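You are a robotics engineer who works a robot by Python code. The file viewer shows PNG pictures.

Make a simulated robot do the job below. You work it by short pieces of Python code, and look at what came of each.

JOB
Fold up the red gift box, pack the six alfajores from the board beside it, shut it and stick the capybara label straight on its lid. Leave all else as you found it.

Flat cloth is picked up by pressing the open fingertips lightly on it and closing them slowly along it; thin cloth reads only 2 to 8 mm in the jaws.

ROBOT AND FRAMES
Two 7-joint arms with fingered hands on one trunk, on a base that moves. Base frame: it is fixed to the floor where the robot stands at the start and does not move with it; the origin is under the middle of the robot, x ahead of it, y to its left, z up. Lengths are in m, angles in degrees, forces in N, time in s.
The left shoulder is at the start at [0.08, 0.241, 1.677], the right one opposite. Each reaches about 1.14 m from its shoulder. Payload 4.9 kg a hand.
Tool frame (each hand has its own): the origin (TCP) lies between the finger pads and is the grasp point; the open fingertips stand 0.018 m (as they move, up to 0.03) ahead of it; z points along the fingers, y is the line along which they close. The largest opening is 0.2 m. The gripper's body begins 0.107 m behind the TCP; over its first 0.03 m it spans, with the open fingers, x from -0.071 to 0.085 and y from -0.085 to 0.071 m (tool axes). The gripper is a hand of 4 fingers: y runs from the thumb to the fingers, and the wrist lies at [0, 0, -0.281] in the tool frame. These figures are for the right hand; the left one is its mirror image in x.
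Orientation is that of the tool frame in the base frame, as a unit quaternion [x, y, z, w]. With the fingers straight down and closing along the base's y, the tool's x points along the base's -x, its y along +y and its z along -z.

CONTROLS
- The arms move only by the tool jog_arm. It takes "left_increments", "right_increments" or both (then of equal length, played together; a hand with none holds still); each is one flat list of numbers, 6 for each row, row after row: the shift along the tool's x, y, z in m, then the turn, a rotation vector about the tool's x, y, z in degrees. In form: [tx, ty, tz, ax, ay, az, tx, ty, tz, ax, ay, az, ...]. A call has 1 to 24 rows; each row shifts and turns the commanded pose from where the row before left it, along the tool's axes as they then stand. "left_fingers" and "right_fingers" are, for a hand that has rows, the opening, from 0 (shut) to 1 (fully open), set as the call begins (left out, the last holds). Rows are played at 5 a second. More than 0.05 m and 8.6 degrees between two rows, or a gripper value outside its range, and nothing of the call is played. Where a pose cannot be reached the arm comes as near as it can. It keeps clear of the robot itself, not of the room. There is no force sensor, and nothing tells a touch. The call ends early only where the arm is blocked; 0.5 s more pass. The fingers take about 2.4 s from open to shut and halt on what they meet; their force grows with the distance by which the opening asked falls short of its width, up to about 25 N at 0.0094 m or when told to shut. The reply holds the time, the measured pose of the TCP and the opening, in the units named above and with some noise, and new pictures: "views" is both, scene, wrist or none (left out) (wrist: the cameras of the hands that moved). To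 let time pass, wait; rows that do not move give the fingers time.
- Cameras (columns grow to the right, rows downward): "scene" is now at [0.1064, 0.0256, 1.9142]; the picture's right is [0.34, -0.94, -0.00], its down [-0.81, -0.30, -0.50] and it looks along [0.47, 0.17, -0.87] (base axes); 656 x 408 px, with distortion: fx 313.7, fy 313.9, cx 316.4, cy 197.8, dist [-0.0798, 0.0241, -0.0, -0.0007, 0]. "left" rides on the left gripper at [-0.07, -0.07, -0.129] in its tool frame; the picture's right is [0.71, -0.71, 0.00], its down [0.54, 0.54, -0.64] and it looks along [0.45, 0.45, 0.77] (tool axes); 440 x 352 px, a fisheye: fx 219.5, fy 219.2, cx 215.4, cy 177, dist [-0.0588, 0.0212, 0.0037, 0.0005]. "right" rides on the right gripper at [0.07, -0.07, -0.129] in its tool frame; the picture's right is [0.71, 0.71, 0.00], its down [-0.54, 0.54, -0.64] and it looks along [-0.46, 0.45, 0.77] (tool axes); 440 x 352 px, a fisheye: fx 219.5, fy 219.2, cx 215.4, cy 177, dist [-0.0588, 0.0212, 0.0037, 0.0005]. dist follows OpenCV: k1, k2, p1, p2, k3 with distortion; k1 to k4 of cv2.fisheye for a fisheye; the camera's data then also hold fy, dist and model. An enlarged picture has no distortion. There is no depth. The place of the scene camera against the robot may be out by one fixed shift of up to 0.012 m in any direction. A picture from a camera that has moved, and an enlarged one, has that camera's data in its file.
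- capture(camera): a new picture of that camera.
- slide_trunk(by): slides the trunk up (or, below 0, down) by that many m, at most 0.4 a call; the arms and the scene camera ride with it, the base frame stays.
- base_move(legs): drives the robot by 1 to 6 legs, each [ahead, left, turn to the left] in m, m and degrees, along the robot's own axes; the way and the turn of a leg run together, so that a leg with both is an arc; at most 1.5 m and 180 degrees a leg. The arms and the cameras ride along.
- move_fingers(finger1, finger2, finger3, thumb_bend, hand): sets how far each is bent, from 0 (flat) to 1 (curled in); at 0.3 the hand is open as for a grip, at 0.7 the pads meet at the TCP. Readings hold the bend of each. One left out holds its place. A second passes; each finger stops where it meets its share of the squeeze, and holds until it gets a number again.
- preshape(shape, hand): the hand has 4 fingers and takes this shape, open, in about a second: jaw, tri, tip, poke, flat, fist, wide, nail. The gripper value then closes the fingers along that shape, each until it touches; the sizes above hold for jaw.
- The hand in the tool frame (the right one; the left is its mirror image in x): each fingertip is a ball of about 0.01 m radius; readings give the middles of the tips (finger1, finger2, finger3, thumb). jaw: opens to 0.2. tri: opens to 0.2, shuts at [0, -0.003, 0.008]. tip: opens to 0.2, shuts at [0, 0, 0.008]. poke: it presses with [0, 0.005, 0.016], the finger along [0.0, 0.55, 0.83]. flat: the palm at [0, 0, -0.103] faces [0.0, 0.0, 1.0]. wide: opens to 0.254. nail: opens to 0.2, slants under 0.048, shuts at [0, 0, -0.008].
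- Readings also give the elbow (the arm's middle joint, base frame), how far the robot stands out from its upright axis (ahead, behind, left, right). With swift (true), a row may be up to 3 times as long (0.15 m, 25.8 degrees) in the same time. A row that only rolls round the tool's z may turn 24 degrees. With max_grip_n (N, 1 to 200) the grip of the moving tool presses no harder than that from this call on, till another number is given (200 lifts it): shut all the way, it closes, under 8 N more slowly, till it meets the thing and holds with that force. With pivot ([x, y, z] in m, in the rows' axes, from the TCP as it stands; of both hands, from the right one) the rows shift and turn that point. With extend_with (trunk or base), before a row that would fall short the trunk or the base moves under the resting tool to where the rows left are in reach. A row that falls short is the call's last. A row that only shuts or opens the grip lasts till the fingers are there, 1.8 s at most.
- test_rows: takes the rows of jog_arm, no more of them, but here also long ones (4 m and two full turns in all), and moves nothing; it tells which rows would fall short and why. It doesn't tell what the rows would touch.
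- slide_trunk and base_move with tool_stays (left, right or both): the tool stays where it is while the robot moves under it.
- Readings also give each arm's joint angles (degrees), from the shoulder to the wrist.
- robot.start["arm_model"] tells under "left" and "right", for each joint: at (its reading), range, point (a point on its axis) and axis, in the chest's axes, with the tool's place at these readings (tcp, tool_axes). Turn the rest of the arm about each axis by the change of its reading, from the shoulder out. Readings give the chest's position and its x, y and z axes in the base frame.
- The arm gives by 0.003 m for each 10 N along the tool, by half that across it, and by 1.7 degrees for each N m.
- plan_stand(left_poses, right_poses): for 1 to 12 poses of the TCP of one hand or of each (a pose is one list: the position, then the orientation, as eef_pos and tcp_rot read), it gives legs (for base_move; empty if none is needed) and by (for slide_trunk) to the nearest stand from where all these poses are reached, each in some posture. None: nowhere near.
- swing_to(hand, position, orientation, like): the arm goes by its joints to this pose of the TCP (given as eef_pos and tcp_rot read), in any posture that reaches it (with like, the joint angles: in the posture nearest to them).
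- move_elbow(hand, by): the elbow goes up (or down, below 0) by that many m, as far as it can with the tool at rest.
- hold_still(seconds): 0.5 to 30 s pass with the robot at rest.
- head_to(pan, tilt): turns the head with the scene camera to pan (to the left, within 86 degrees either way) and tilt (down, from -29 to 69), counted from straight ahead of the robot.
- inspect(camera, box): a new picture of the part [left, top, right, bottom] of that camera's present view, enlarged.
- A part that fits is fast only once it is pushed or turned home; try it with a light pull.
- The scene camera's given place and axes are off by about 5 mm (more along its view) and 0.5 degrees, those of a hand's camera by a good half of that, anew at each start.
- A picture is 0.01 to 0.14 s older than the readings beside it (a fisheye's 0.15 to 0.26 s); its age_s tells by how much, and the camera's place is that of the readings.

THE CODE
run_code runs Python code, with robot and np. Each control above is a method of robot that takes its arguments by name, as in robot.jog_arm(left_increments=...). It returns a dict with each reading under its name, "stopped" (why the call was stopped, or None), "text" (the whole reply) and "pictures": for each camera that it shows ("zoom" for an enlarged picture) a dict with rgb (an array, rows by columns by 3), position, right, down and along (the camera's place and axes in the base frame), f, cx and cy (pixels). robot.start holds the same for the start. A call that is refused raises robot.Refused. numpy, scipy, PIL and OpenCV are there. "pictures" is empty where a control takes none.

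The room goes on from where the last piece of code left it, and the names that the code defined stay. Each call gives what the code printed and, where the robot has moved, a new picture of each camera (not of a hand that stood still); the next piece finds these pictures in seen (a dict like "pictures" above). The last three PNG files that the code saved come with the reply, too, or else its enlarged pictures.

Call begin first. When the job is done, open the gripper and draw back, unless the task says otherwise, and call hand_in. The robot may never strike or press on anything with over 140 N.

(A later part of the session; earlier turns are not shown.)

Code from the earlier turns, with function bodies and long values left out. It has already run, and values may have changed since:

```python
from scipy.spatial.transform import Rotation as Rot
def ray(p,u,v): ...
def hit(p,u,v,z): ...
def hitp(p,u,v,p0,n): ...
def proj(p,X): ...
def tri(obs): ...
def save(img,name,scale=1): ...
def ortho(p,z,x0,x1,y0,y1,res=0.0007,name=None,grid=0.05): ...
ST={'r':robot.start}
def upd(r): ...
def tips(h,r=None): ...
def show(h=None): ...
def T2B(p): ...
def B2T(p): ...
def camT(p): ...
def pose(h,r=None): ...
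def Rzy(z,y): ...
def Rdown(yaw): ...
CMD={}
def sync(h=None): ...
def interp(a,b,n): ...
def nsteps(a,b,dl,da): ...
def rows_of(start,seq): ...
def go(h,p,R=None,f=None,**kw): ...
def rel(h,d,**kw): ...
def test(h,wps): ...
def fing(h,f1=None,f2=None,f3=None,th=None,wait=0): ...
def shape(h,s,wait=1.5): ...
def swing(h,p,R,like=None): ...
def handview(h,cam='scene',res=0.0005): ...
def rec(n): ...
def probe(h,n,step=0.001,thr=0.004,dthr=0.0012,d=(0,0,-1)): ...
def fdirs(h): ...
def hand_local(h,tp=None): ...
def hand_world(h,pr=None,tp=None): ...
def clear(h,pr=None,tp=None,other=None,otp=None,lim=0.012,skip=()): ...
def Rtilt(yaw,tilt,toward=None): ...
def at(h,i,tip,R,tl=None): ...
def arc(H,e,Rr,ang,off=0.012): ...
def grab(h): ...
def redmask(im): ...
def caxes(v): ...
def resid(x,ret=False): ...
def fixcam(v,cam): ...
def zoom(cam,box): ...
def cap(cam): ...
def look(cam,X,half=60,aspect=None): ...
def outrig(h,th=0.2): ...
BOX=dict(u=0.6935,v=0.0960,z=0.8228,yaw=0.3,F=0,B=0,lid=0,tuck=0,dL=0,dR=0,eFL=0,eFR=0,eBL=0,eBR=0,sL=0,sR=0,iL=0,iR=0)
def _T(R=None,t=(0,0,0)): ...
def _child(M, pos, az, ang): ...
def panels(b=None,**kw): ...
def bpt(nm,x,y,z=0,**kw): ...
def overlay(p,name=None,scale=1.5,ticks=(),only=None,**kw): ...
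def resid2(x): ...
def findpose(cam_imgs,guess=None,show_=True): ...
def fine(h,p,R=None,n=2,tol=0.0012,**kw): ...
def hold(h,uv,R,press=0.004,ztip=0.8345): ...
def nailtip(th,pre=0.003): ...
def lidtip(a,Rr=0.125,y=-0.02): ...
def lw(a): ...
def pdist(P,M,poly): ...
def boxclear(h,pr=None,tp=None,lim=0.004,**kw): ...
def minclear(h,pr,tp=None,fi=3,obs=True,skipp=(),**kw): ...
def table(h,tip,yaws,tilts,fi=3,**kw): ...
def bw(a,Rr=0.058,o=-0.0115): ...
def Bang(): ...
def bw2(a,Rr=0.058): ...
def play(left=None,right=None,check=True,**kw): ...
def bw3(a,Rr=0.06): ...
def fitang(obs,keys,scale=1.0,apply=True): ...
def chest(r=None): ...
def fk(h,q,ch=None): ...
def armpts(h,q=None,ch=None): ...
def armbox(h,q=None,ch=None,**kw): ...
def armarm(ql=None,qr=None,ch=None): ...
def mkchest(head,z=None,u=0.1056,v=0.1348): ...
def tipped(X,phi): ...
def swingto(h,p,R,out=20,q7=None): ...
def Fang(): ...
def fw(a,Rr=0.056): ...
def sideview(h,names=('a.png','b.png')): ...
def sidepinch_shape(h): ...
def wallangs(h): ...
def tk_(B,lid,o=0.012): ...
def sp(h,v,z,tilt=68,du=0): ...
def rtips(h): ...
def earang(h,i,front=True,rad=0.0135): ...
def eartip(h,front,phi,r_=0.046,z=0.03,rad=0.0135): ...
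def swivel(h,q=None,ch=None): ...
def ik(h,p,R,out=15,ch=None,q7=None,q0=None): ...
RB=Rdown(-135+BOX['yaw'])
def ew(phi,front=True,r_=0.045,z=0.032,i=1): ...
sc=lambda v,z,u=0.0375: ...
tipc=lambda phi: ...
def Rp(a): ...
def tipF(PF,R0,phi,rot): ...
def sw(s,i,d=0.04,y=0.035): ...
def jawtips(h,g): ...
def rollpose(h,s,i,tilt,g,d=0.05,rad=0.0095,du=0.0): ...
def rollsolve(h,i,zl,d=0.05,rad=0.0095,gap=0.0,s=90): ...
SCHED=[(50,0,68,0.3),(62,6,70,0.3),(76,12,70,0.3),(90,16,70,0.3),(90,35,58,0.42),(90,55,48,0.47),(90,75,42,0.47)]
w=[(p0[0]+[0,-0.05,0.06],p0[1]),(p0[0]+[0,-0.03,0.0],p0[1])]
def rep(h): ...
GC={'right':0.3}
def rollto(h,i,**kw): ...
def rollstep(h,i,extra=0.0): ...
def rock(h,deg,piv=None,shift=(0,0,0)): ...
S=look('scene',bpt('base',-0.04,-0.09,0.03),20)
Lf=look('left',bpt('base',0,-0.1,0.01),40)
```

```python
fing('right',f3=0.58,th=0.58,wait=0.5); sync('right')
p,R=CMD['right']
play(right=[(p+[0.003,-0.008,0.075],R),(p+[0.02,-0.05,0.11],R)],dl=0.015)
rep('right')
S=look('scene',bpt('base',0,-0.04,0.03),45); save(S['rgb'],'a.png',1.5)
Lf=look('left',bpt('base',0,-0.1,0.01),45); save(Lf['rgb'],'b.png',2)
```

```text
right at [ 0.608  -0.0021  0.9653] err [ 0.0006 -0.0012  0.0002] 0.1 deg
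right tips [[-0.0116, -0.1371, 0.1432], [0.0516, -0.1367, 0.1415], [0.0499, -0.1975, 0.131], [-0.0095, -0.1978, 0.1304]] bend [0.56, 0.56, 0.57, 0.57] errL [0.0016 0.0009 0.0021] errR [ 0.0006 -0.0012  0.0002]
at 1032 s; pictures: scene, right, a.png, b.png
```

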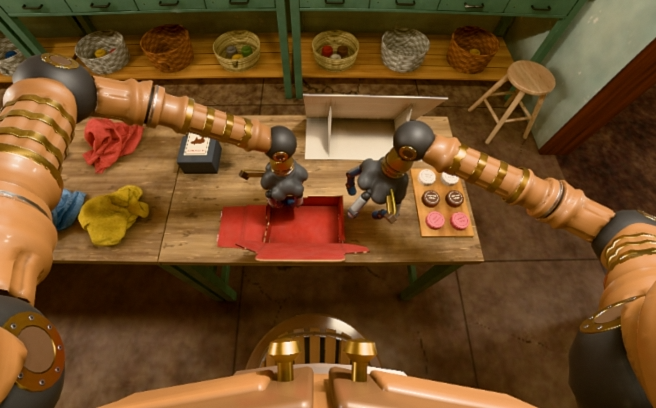

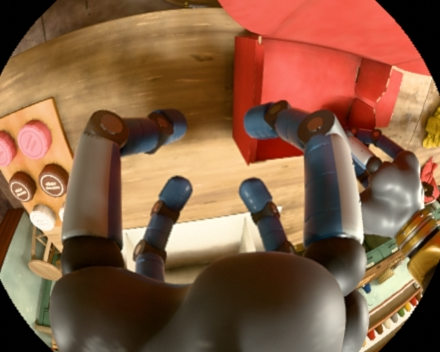

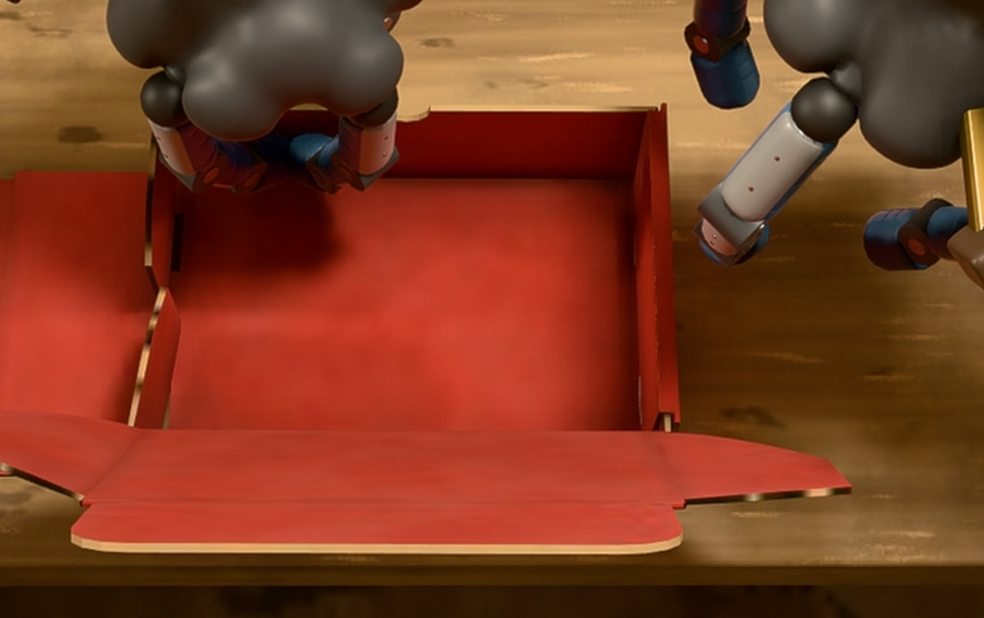

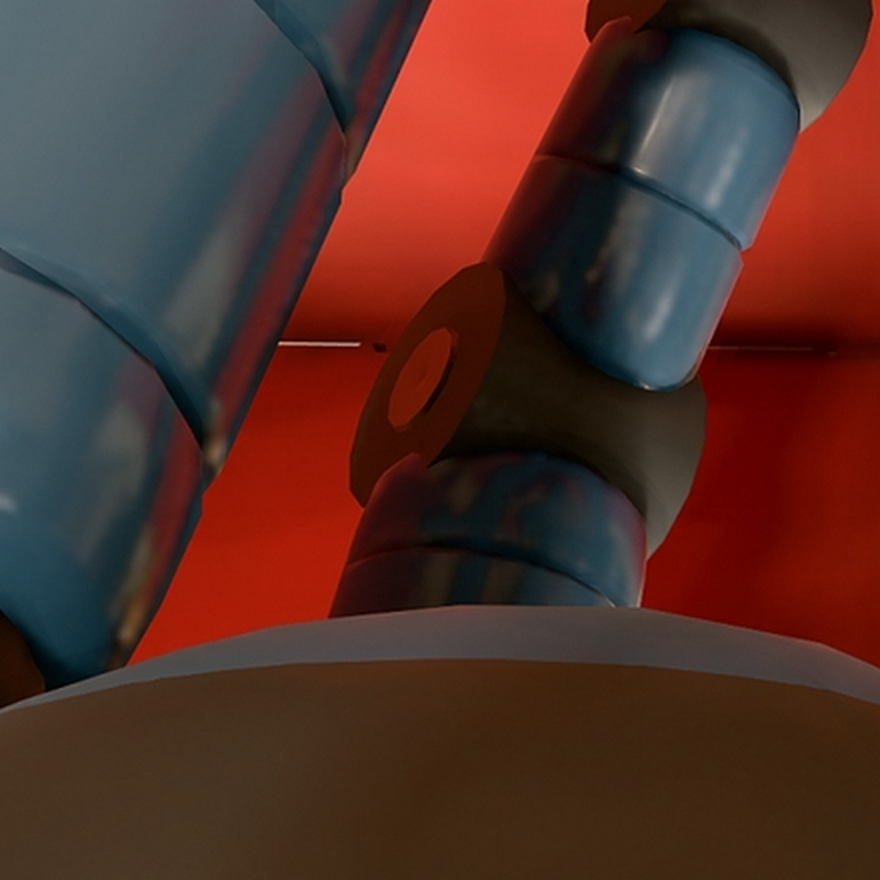

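```python
BOX.update(sR=90,iR=180)
go('left',CMD['left'][0]+[0,0,0.002],f=0.2,quiet=True); upd(robot.hold_still(seconds=1.0)); sync('left')
p,R=CMD['left']
play(left=[(p+[0,0,0.07],RB),(np.array([0.65,0.40,0.97]),RB)],dl=0.02)
S=look('scene',bpt('base',0,0,0.03),55); overlay(S,'a.png',1.5); save(S['rgb'],'b.png',1.5)
```

```text
left at [0.6507 0.4013 0.9701] err [0.0007 0.0013 0.0001] 0.2 deg
at 1038 s; pictures: scene, left, a.png, b.png
```

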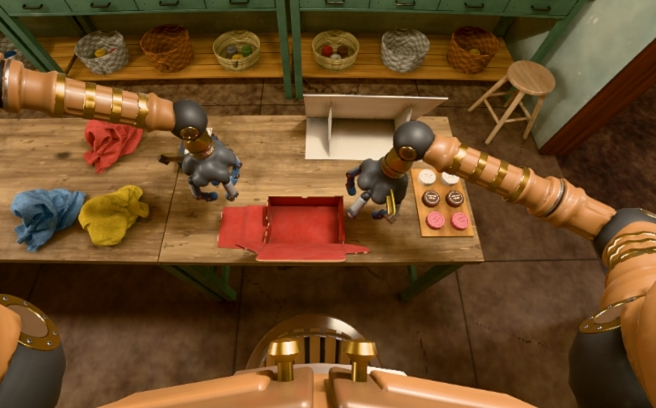

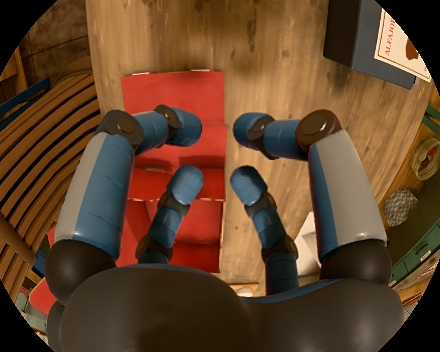

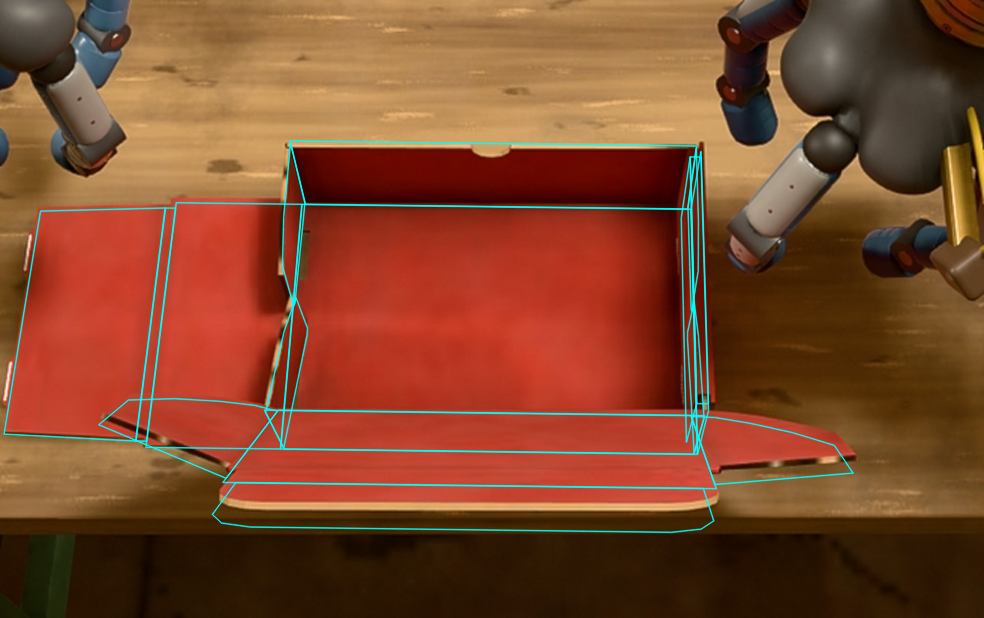

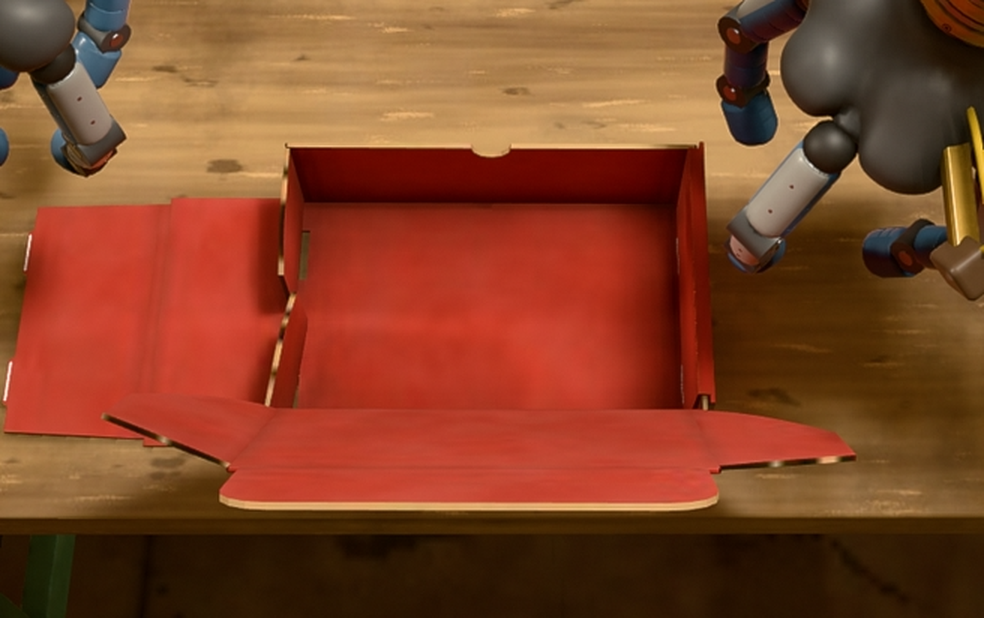

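```python
fitang([(S,'iL',.073,-.068,38,208,1.5),(S,'iL',.073,.068,5,431,1.5),(S,'sL',.074,-.0745,172,198,1.5),(S,'sL',.074,.0745,145,444,1.5),(S,'F',.071,-.1125,697,145,1.5),(S,'F',.071,.1125,289,144,1.5),(S,'base',.0745,-.106,677,205,1.5)],['u','v','yaw','F'])
BOX.update(B=89,lid=-26)
RBr=Rdown(135+BOX['yaw'])
shape('right','jaw',0.3)
w=[(bpt('base',0.076,-0.10,0.135),RBr),(bpt('base',0.076,-0.048,0.115),RBr)]
test('right',w+[(bpt('base',0.076,-0.048,0.05),RBr)])
print(boxclear('right',(bpt('base',0.076,-0.048,0.05),RBr),jawtips('right',0.2),lim=0.008))
RScL=Rot.from_euler('z',BOX['yaw'],degrees=True)*Rtilt(-90,68,toward=-90)
TLl=np.array([0,-0.1158,0.0075])
scL=lambda v,z,u=0.0375: at('left',3,bpt('base',u,v,z),RScL,tl=TLl)
wl=[(np.array([0.63,0.42,0.99]),Rtilt(-90,30,toward=-90)),scL(0.30,0.07),scL(0.292,0.025)]
test('left',wl+[scL(0.234,0.0135)])
for x in wl: print(clear('left',x,jawtips('left',1)))
```

```text
{'u': np.float64(0.5914), 'v': np.float64(0.168), 'yaw': np.float64(-0.0991), 'F': np.float64(88.8221)} res mm [0.9 0.6 2.  0.4 1.3 0.8 1.2]
Traceback (most recent call last):
  File "code147", line 4, in <module>
    shape('right','jaw',0.3)
    ~~~~~^^^^^^^^^^^^^^^^^^^
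  File "code8", line 76, in shape
    if wait: upd(robot.hold_still(seconds=wait))
                 ~~~~~~~~~~~~~~~~^^^^^^^^^^^^^^
Refused: 0.3 is not a number from 0.5 to 30
at 1039 s; pictures: scene, right
```

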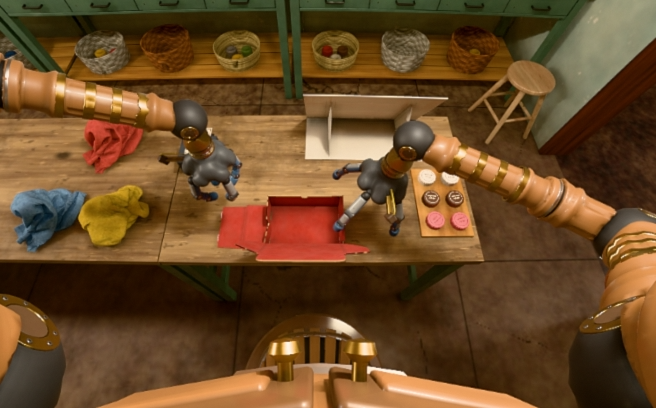

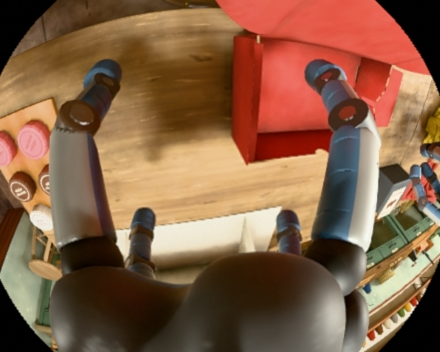

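```python
go('right',CMD['right'][0]+[0.01,0,0],f=0.2,quiet=True); upd(robot.hold_still(seconds=2))
w=[(bpt('base',0.076,-0.10,0.135),RBr),(bpt('base',0.076,-0.048,0.115),RBr)]
test('right',w+[(bpt('base',0.076,-0.048,0.05),RBr)])
print(boxclear('right',(bpt('base',0.076,-0.048,0.05),RBr),jawtips('right',0.2),lim=0.008))
RScL=Rot.from_euler('z',BOX['yaw'],degrees=True)*Rtilt(-90,68,toward=-90)
TLl=np.array([0,-0.1158,0.0075])
scL=lambda v,z,u=0.0375: at('left',3,bpt('base',u,v,z),RScL,tl=TLl)
wl=[(np.array([0.63,0.42,0.99]),Rtilt(-90,30,toward=-90)),scL(0.30,0.07),scL(0.292,0.025)]
test('left',wl+[scL(0.234,0.0135)])
for x in wl: print(clear('left',x,jawtips('left',1)))
```

```text
every row is in reach
right fingertips at the last pose, as now bent (base frame): [[0.661, 0.014, 0.866], [0.665, 0.045, 0.866], [0.696, 0.04, 0.866], [0.694, 0.006, 0.865]]
{}
every row is in reach
left fingertips at the last pose, as now bent (base frame): [[0.642, 0.273, 0.942], [0.67, 0.259, 0.969], [0.701, 0.265, 0.942], [0.673, 0.281, 0.914]]
{}
{}
{}
at 1042 s; pictures: scene, right
```

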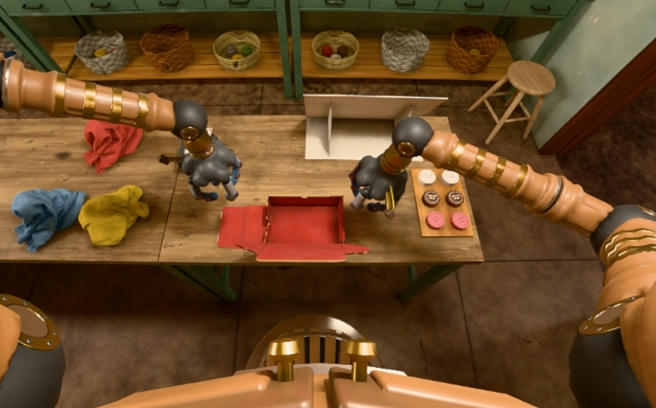

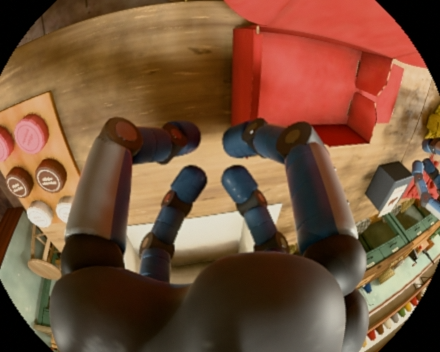

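```python
play(left=wl[:1],dl=0.03,da=8)
fing('left',0.58,0.58,0.58,0.3,wait=1.5); TLl=np.array(ST['r']['left_fingertips'][3]); print(TLl)
play(left=[scL(0.30,0.07),scL(0.292,0.025)],dl=0.02,da=8)
print(swivel('left'),ST['r']['left_joint angles'],B2T(np.array(ST['r']['left_elbow'])))
play(right=w,dl=0.02,da=8)
Rr=cap('right'); overlay(Rr,'b.png',2.2)
```

```text
left at [0.6282 0.4215 0.9914] err [-0.0018  0.0015  0.0014] 0.6 deg
[ 0.0004 -0.1101  0.0083]
left at [0.6278 0.4261 0.9508] err [-0.0012 -0.0002 -0.0004] 0.6 deg
82.90606510092678 [84.1, 55.5, -113.9, 80.9, 130.5, -70.3, -110.2] [0.2591 0.7294 1.2505]
right at [0.6689 0.1213 0.9359] err [ 0.0015  0.0014 -0.0001] 0.1 deg
at 1053 s; pictures: scene, right, left, b.png
```

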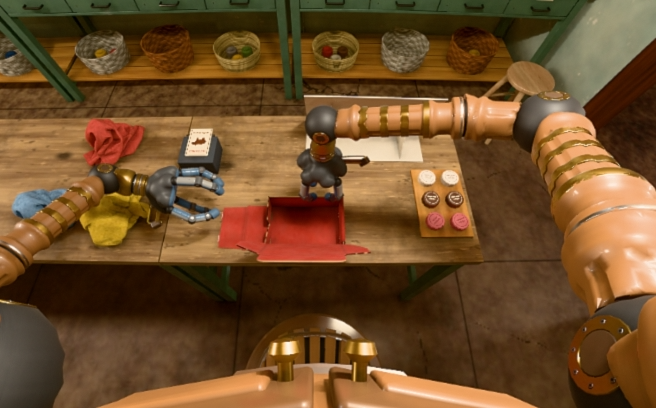

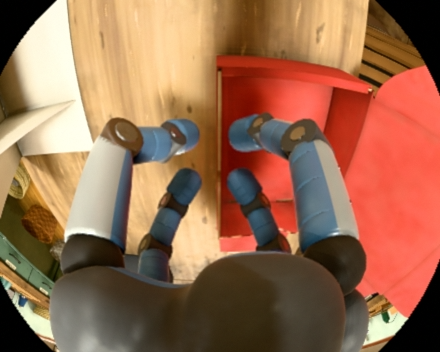

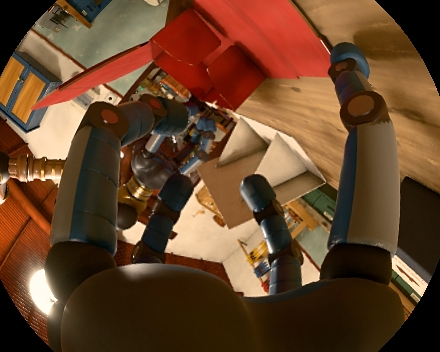

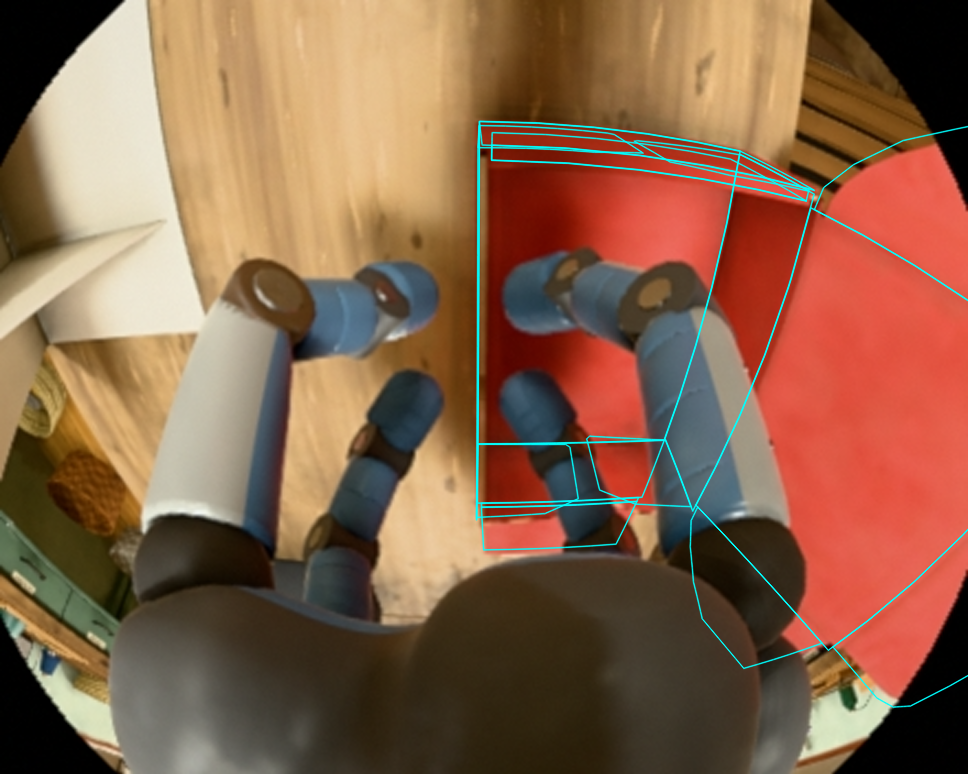

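```python
go('right',bpt('base',0.074,-0.048,0.07),dl=0.015,quiet=True)
fine('right',bpt('base',0.074,-0.048,0.05),dl=0.01)
go('right',CMD['right'][0],f=0.0,grip=16); upd(robot.hold_still(seconds=1.0))
rep('right')
PF=CMD['right'][0].copy()
play(right=[tipF(PF,RBr,a,a*0.8) for a in (4,8,12,15,18,22)],dl=0.006)
Lf=look('left',bpt('base',0.02,0.26,0.03),90)
overlay(Lf,'b.png',1.3,pitch=22); overlay(look('scene',bpt('base',-0.04,0,0.03),70),'a.png',1.5,pitch=22)
```

```text
right fine err [-0.0003  0.0002 -0.0005]
right at [0.6643 0.1188 0.8695] err [-0.0011 -0.001  -0.0015] 0.1 deg
right tips [[0.0635, -0.0585, 0.0417], [0.064, -0.0415, 0.0417], [0.0806, -0.0408, 0.0405], [0.0796, -0.0564, 0.0413]] bend [0.7, 0.7, 0.7, 0.69] errL [-0.0022  0.0011  0.0001] errR [-0.0011 -0.001  -0.0014]
right at [0.6357 0.119  0.9224] err [-0.0007 -0.0009 -0.0008] 0.4 deg
at 1060 s; pictures: scene, right, b.png, a.png
```

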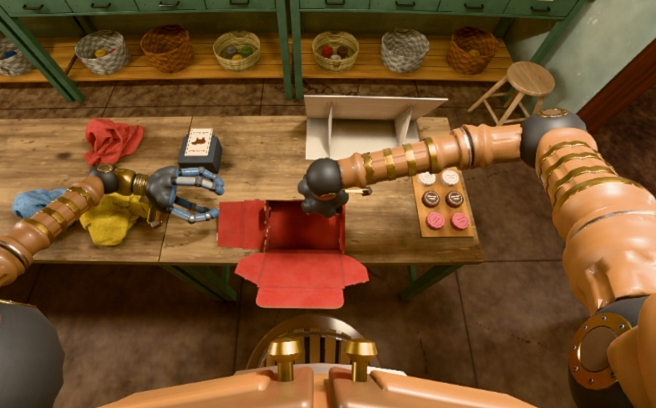

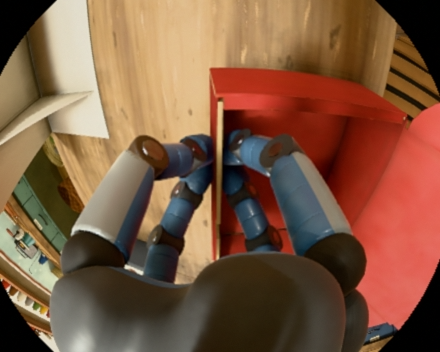

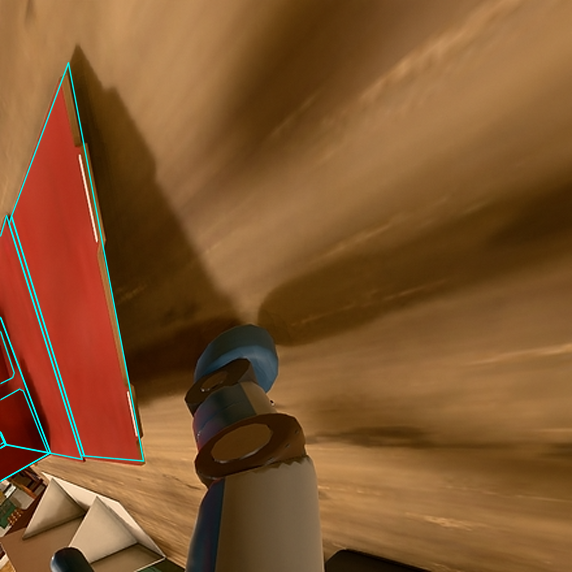

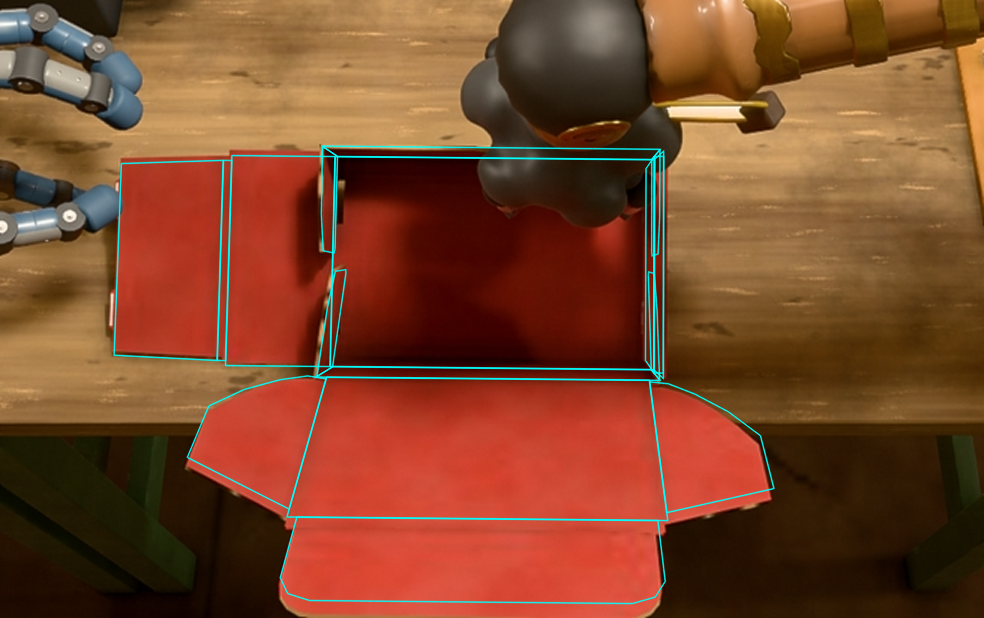

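```python
play(left=[scL(0.28,0.0145),scL(0.236,0.0145)],dl=0.008)
print(tips('left')[3]-bpt('base',0,0,0))
def swL(s,i,d=0.04,y=-0.035): return at('left',3,bpt('iL',d,y,-0.0105,sL=s,iL=i),RScL,tl=TLl)
a0=CMD['left']; a1=swL(24,8)
ang=[18,14,10,6,3,0]
play(right=[tipF(PF,RBr,a,a*0.8) for a in ang],left=[(a0[0]+(a1[0]-a0[0])*(22-a)/22,RScL) for a in ang],dl=0.006)
rel('right',[0,0,-0.002],dl=0.002,quiet=True)
rep('left')
S=look('scene',bpt('base',-0.0,0.03,0.03),60); overlay(S,'a.png',1.5,sL=24,iL=8)
```

```text
left at [0.6296 0.3745 0.9423] err [0.0007 0.0041 0.0016] 1.2 deg
[0.0388 0.246  0.0105]
left at [0.627  0.3619 0.9728] err [0.0006 0.0007 0.0014] 0.5 deg
right at [0.6652 0.1202 0.8708] err [-0.0001  0.0003 -0.0002] 0.2 deg
left tips [[-0.0069, 0.1867, 0.149], [0.0341, 0.1708, 0.1878], [0.0767, 0.1868, 0.1488], [0.0361, 0.2279, 0.0442]] bend [0.57, 0.57, 0.57, 0.31] errL [0.0005 0.0009 0.0014] errR [-0.0011 -0.0006  0.0018]
at 1067 s; pictures: scene, right, left, a.png
```

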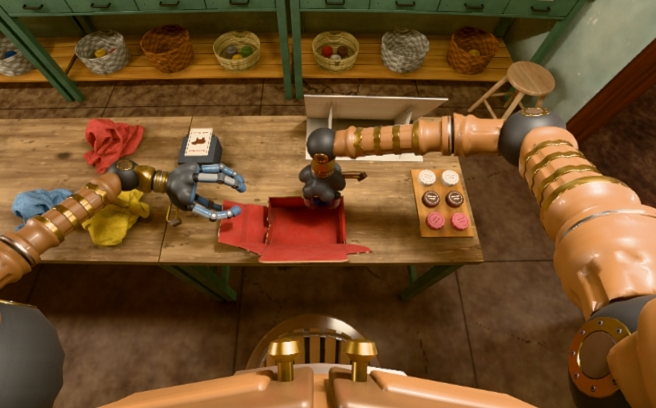

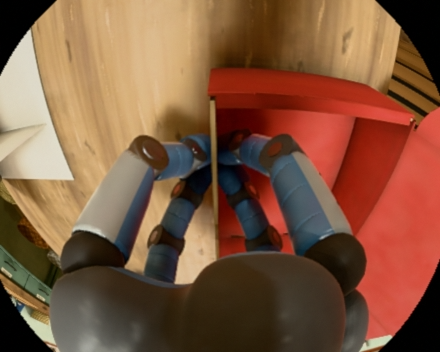

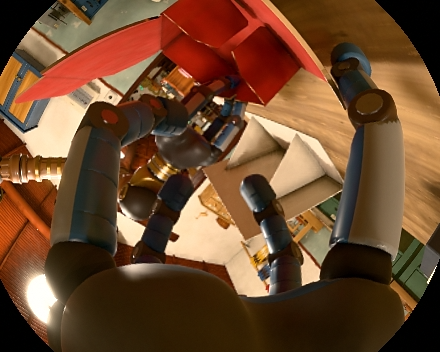

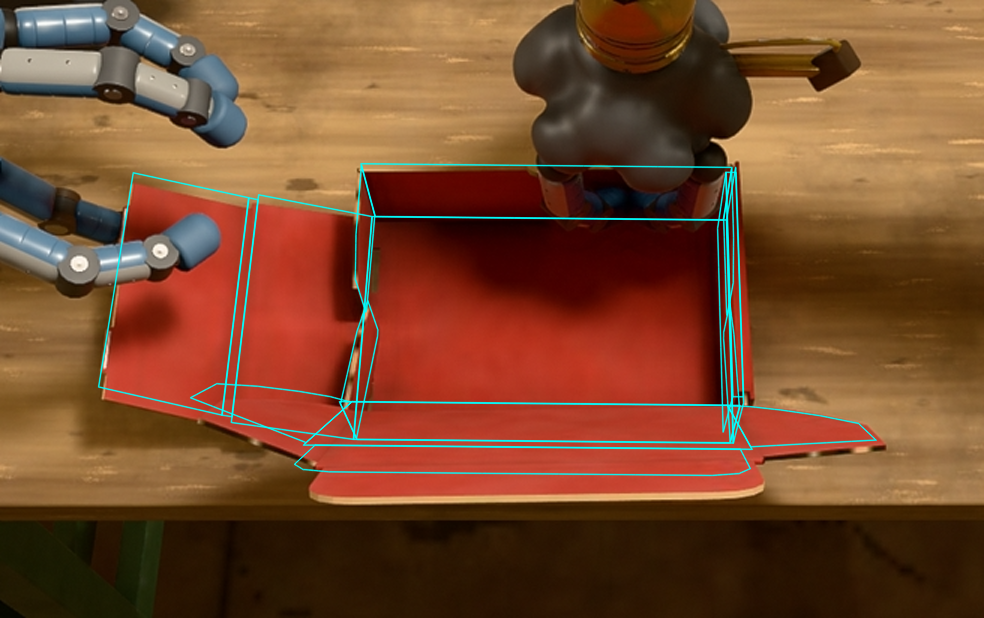

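```python
BOX.update(sL=24,iL=6)
fitang([(S,'iL',.073,-.068,134,181,1.5),(S,'iL',.073,.068,103,398,1.5),(S,'sL',.074,-.0745,257,202,1.5),(S,'F',.071,.1125,361,169,1.5),(S,'sR',.074,.0745,738,162,1.5),(S,'sR',.074,-.0745,754,399,1.5)],['u','v','yaw','sL'])
BOX.update(lid=-29)
path=[(32,10),(40,12),(50,12),(60,12)]
for s,i in path+[(70,14),(80,14),(88,16),(90,28)]: print(s,i,boxclear('left',swL(s,i),lim=0.002,sL=s,iL=i),clear('left',swL(s,i)))
play(left=[swL(*a) for a in path],dl=0.008,tol=0.012)
S=look('scene',bpt('base',-0.0,0.03,0.03),55); overlay(S,'a.png',1.5,sL=60,iL=12)
overlay(cap('left'),'b.png',2,sL=60,iL=12,only=['sL','iL','tL','dL','B'])
```

```text
{'u': np.float64(0.5908), 'v': np.float64(0.165), 'yaw': np.float64(1.4334), 'sL': np.float64(25.322)} res mm [1.  1.  1.6 0.4 1.2 1.4]
32 10 {'iL:thT': 0.001} {}
40 12 {'iL:thT': 0.001} {}
50 12 {'iL:thT': 0.0} {}
60 12 {'iL:thT': 0.0} {}
70 14 {'iL:thT': -0.0} {}
80 14 {'iL:thT': -0.001} {}
88 16 {'iL:thT': -0.001} {}
90 28 {'iL:thT': -0.002} {}
left at [0.6194 0.3085 1.0297] err [-0.0015 -0.0001 -0.0009] 0.5 deg
at 1071 s; pictures: scene, left, a.png, b.png
```

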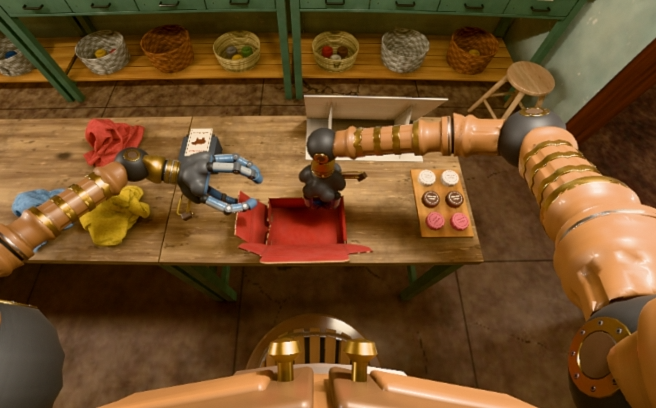

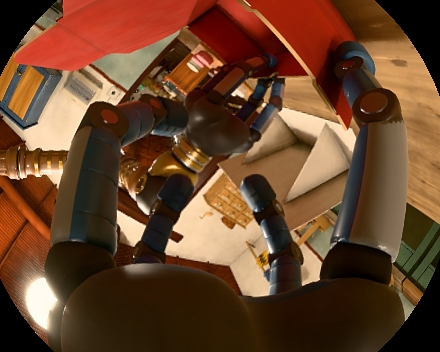

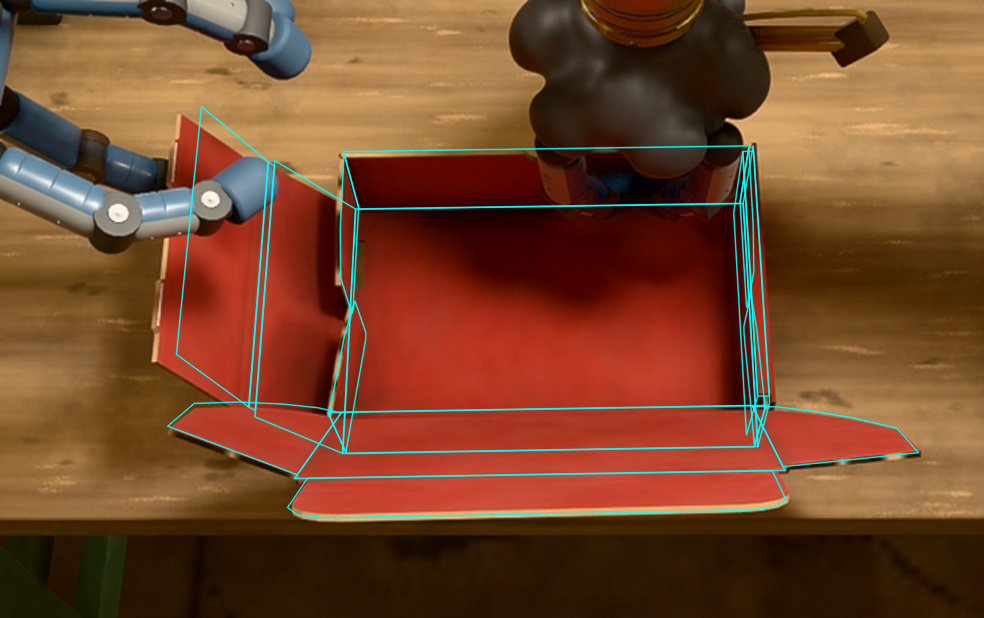

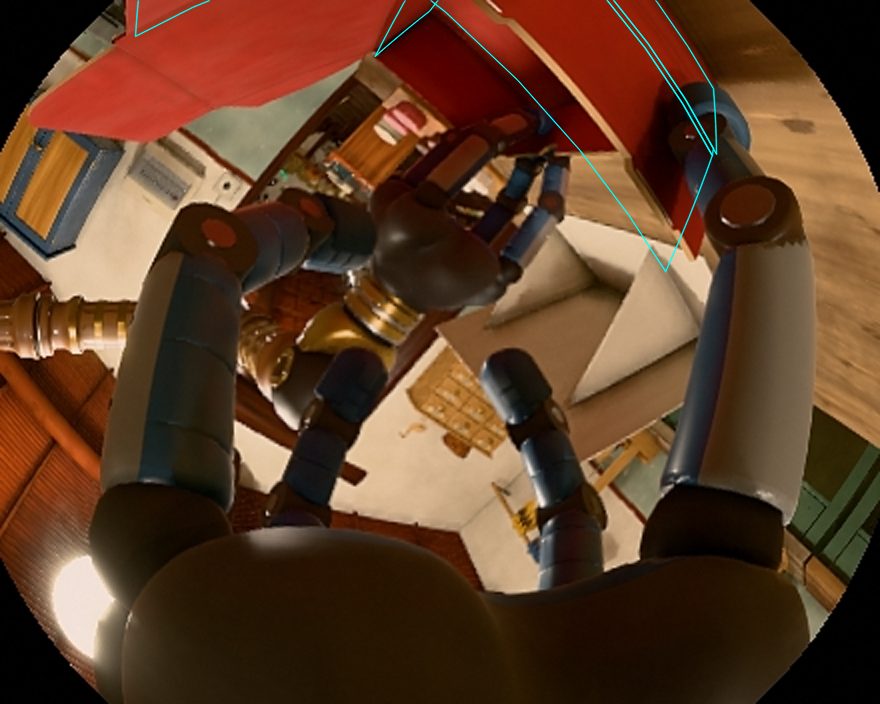

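```python
play(left=[swL(*a) for a in [(70,12),(80,12),(88,14),(90,26)]],dl=0.008,tol=0.012)
rep('left')
S=look('scene',bpt('base',-0.0,0.06,0.05),45); overlay(S,'a.png',1.5,sL=90,iL=18)
```

```text
left at [0.6224 0.2382 1.0476] err [-0.0003  0.0008  0.001 ] 0.6 deg
left tips [[-0.0088, 0.066, 0.2238], [0.0318, 0.0487, 0.2623], [0.0748, 0.064, 0.2235], [0.0353, 0.1122, 0.1137]] bend [0.57, 0.57, 0.57, 0.3] errL [-0.0003  0.0008  0.001 ] errR [-0.0005 -0.0003  0.0018]
at 1074 s; pictures: scene, left, a.png
```

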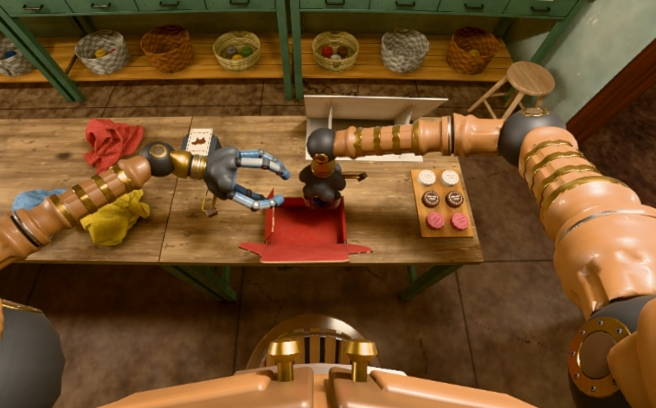

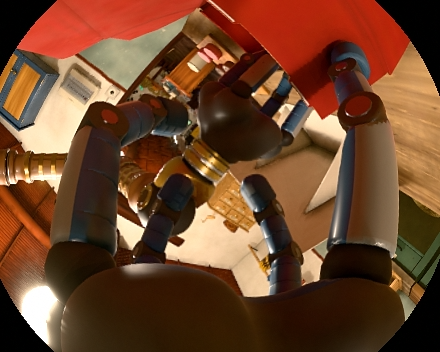

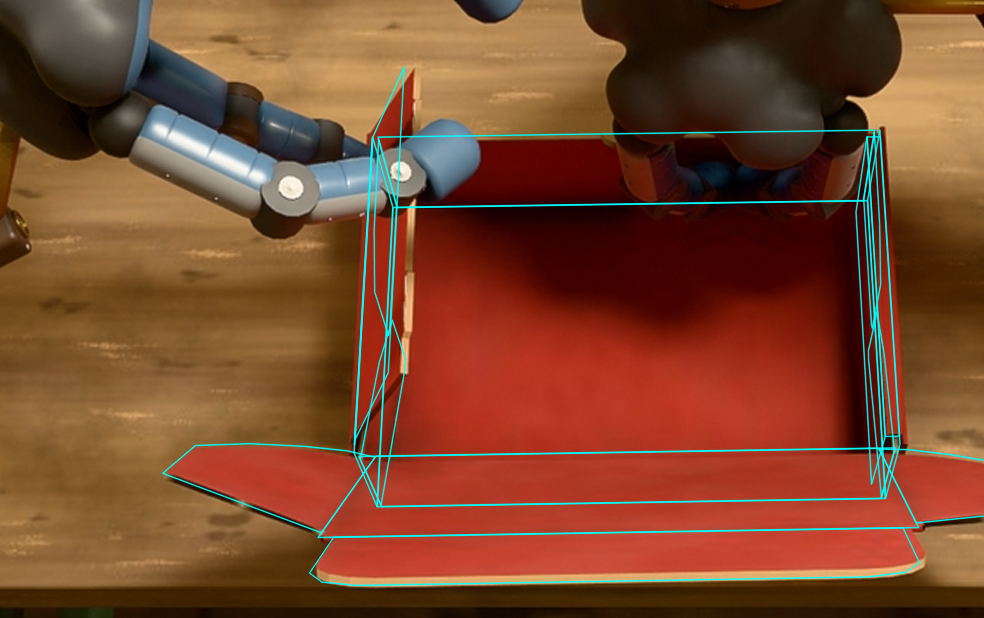

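```python
play(left=[swL(*a) for a in [(80,8),(65,4),(50,2)]],dl=0.01,tol=0.012)
rel('left',[0,0.06,0.015],dl=0.015)
rel('right',[0.0022,0,0],quiet=True)
S=look('scene',bpt('base',-0.0,0.03,0.03),55); overlay(S,'a.png',1.5,sL=55,iL=2)
q=None
for s,i,t,g in SCHED:
    pr=rollpose('left',s,i,t,g); tp=jawtips('left',g)
    q,e,ea=ik('left',pr[0],pr[1],out=70,q0=q if q is not None else [84,55,-114,81,130,-70,-65])
    bc={k:v for k,v in boxclear('left',pr,tp,lim=0.008,sL=s,iL=i).items() if k[0] not in 'seti'}
    print((s,i,t,g),bc,clear('left',pr,tp),q.round(0),round(e,4),armarm(ql=q))
```

```text
left at [0.62   0.3321 1.0125] err [-0.0003  0.001  -0.0001] 0.4 deg
left at [0.6212 0.3906 1.0282] err [ 0.0009 -0.0004  0.0006] 0.4 deg
(50, 0, 68, 0.3) {} {} [  92.   44. -114.   81.  117.  -72.  -63.] 0.0 0.352
(62, 6, 70, 0.3) {} {} [  92.   45. -115.   84.  119.  -70.  -62.] 0.0 0.352
(76, 12, 70, 0.3) {} {} [  91.   45. -118.   89.  119.  -65.  -59.] 0.0 0.352
(90, 16, 70, 0.3) {} {} [  89.   46. -120.   91.  119.  -60.  -57.] 0.0 0.35
(90, 35, 58, 0.42) {} {} [  88.   48. -120.  100.  103.  -55.  -41.] 0.0 0.307
(90, 55, 48, 0.47) {} {} [  84.   50. -121.  105.   88.  -53.  -26.] 0.0 0.265
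(90, 75, 42, 0.47) {} {} [  81.   51. -121.  107.   80.  -53.  -17.] 0.0 0.235
(90, 90, 38.0, 0.472) {'dL:cam': 0.003} {} [  79.   51. -121.  108.   74.  -54.  -12.] 0.0 0.217
(90, 110, 29.3, 0.424) {'dL:cam': -0.005} {} [  74.   51. -121.  109.   63.  -58.   -0.] 0.0 0.18
(90, 130, 20.1, 0.347) {'dL:cam': -0.001} {} [  68.   52. -120.  110.   55.  -64.   10.] 0.0 0.141
(90, 150, 11.6, 0.25) {'dL:cam': 0.003} {} [  63.   52. -120.  110.   49.  -71.   17.] 0.0 0.107
(90, 165, 6.0, 0.167) {'dL:cam': 0.004} {} [  59.   52. -119.  110.   47.  -76.   20.] 0.0 0.086
(90, 178, 1.0, 0.089) {'dL:cam': 0.006} {} [  56.   52. -119.  109.   45.  -80.   23.] 0.0 0.068
at 1079 s; pictures: scene, left, a.png
```

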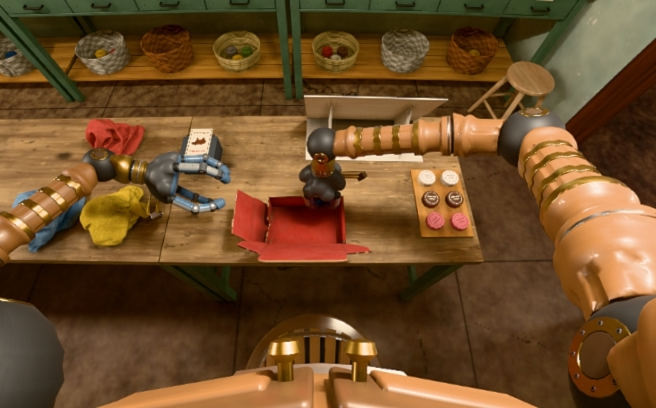

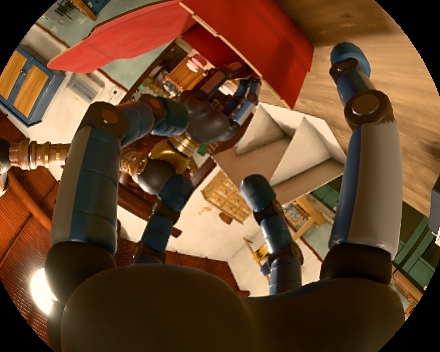

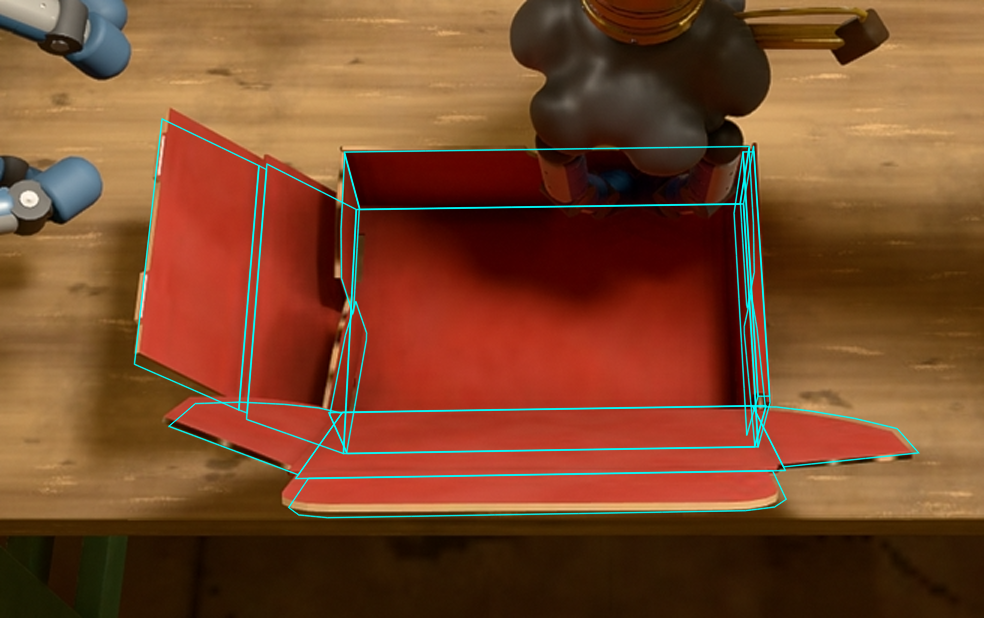

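```python
BOX.update(sL=55,iL=2)
fitang([(S,'iL',.073,-.068,171,108,1.5),(S,'iL',.073,.068,141,352,1.5),(S,'sL',.074,-.0745,268,155,1.5),(S,'F',.071,.1125,342,147,1.5),(S,'sR',.074,.0745,755,143,1.5),(S,'sR',.074,-.0745,770,401,1.5),(S,'B',.073,-.1125,327,407,1.5)],['u','v','yaw','sL','F'])
DU=0.009
for s,i,t,g in SCHED[6:]:
    pr=rollpose('left',s,i,t,g,du=DU); tp=jawtips('left',g)
    print(i,{k:v for k,v in boxclear('left',pr,tp,lim=0.01,sL=s,iL=i).items() if k[0] not in 'seti'},clear('left',pr,tp))
shape('left','jaw',0.5)
go('left',CMD['left'][0]+[0,0.01,0.0],f=0.3,grip=200,quiet=True); upd(robot.hold_still(seconds=1.5))
p0=rollpose('left',50,0,68,0.3,du=DU)
w=[(p0[0]+[0,0.05,0.06],p0[1]),(p0[0]+[0,0.03,0.0],p0[1])]
test('left',w+[rollpose('left',*a,du=DU) for a in SCHED])
```

```text
{'u': np.float64(0.5932), 'v': np.float64(0.1655), 'yaw': np.float64(0.9257), 'sL': np.float64(57.0548), 'F': np.float64(89.4164)} res mm [0.4 0.7 1.7 1.4 0.9 1.6 0.7]
75 {} {}
90 {'dL:cam': 0.009} {}
110 {'dL:cam': 0.003} {}
130 {'dL:cam': 0.007} {}
150 {} {}
165 {} {}
178 {} {}
every row is in reach
left fingertips at the last pose, as now bent (base frame): [[0.605, 0.171, 0.847], [0.655, 0.165, 0.847], [0.661, 0.215, 0.846], [0.607, 0.227, 0.846]]
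at 1083 s; pictures: scene, left
```

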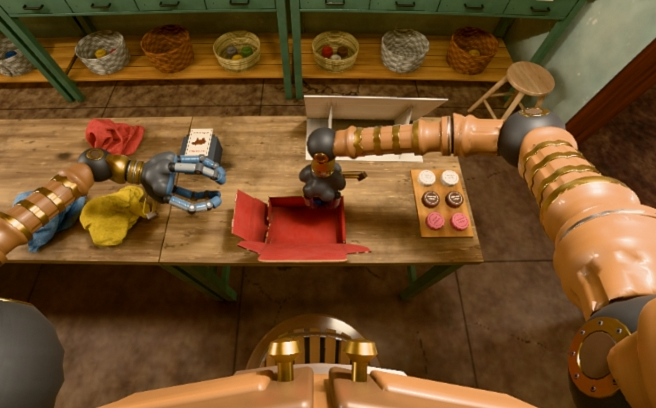

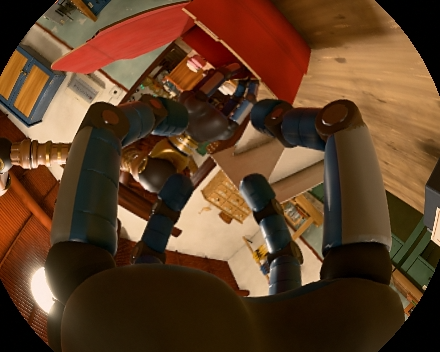

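```python
play(left=w,dl=0.02,da=8)
play(left=[rollpose('left',*a,du=DU) for a in SCHED[:4]],dl=0.008,tol=0.012)
GC['left']=0.3
for i in (25,35,45,55,65,75,83):
    rollto('left',i,du=DU)
rep('left')
overlay(look('scene',bpt('base',-0.0,0.05,0.05),45),'a.png',1.5,sL=90,iL=83,only=['sL','tL','iL','base','B','F'])
overlay(cap('left'),'c.png',2,sL=90,iL=83,only=['sL','tL','iL','base','B'])
```

```text
left at [0.5974 0.4196 0.8905] err [-0.0012  0.0006 -0.0008] 0.2 deg
left at [0.6008 0.2951 0.9283] err [0.0006 0.0033 0.0005] 0.4 deg
left tips [[-0.0292, 0.0643, 0.0951], [0.0505, 0.0654, 0.0948], [0.0505, 0.1267, 0.0434], [-0.0301, 0.1271, 0.044]] bend [0.51, 0.51, 0.51, 0.51] errL [0.0014 0.003  0.0011] errR [-0.0013 -0.0011 -0.0011]
at 1096 s; pictures: scene, left, a.png, c.png
```

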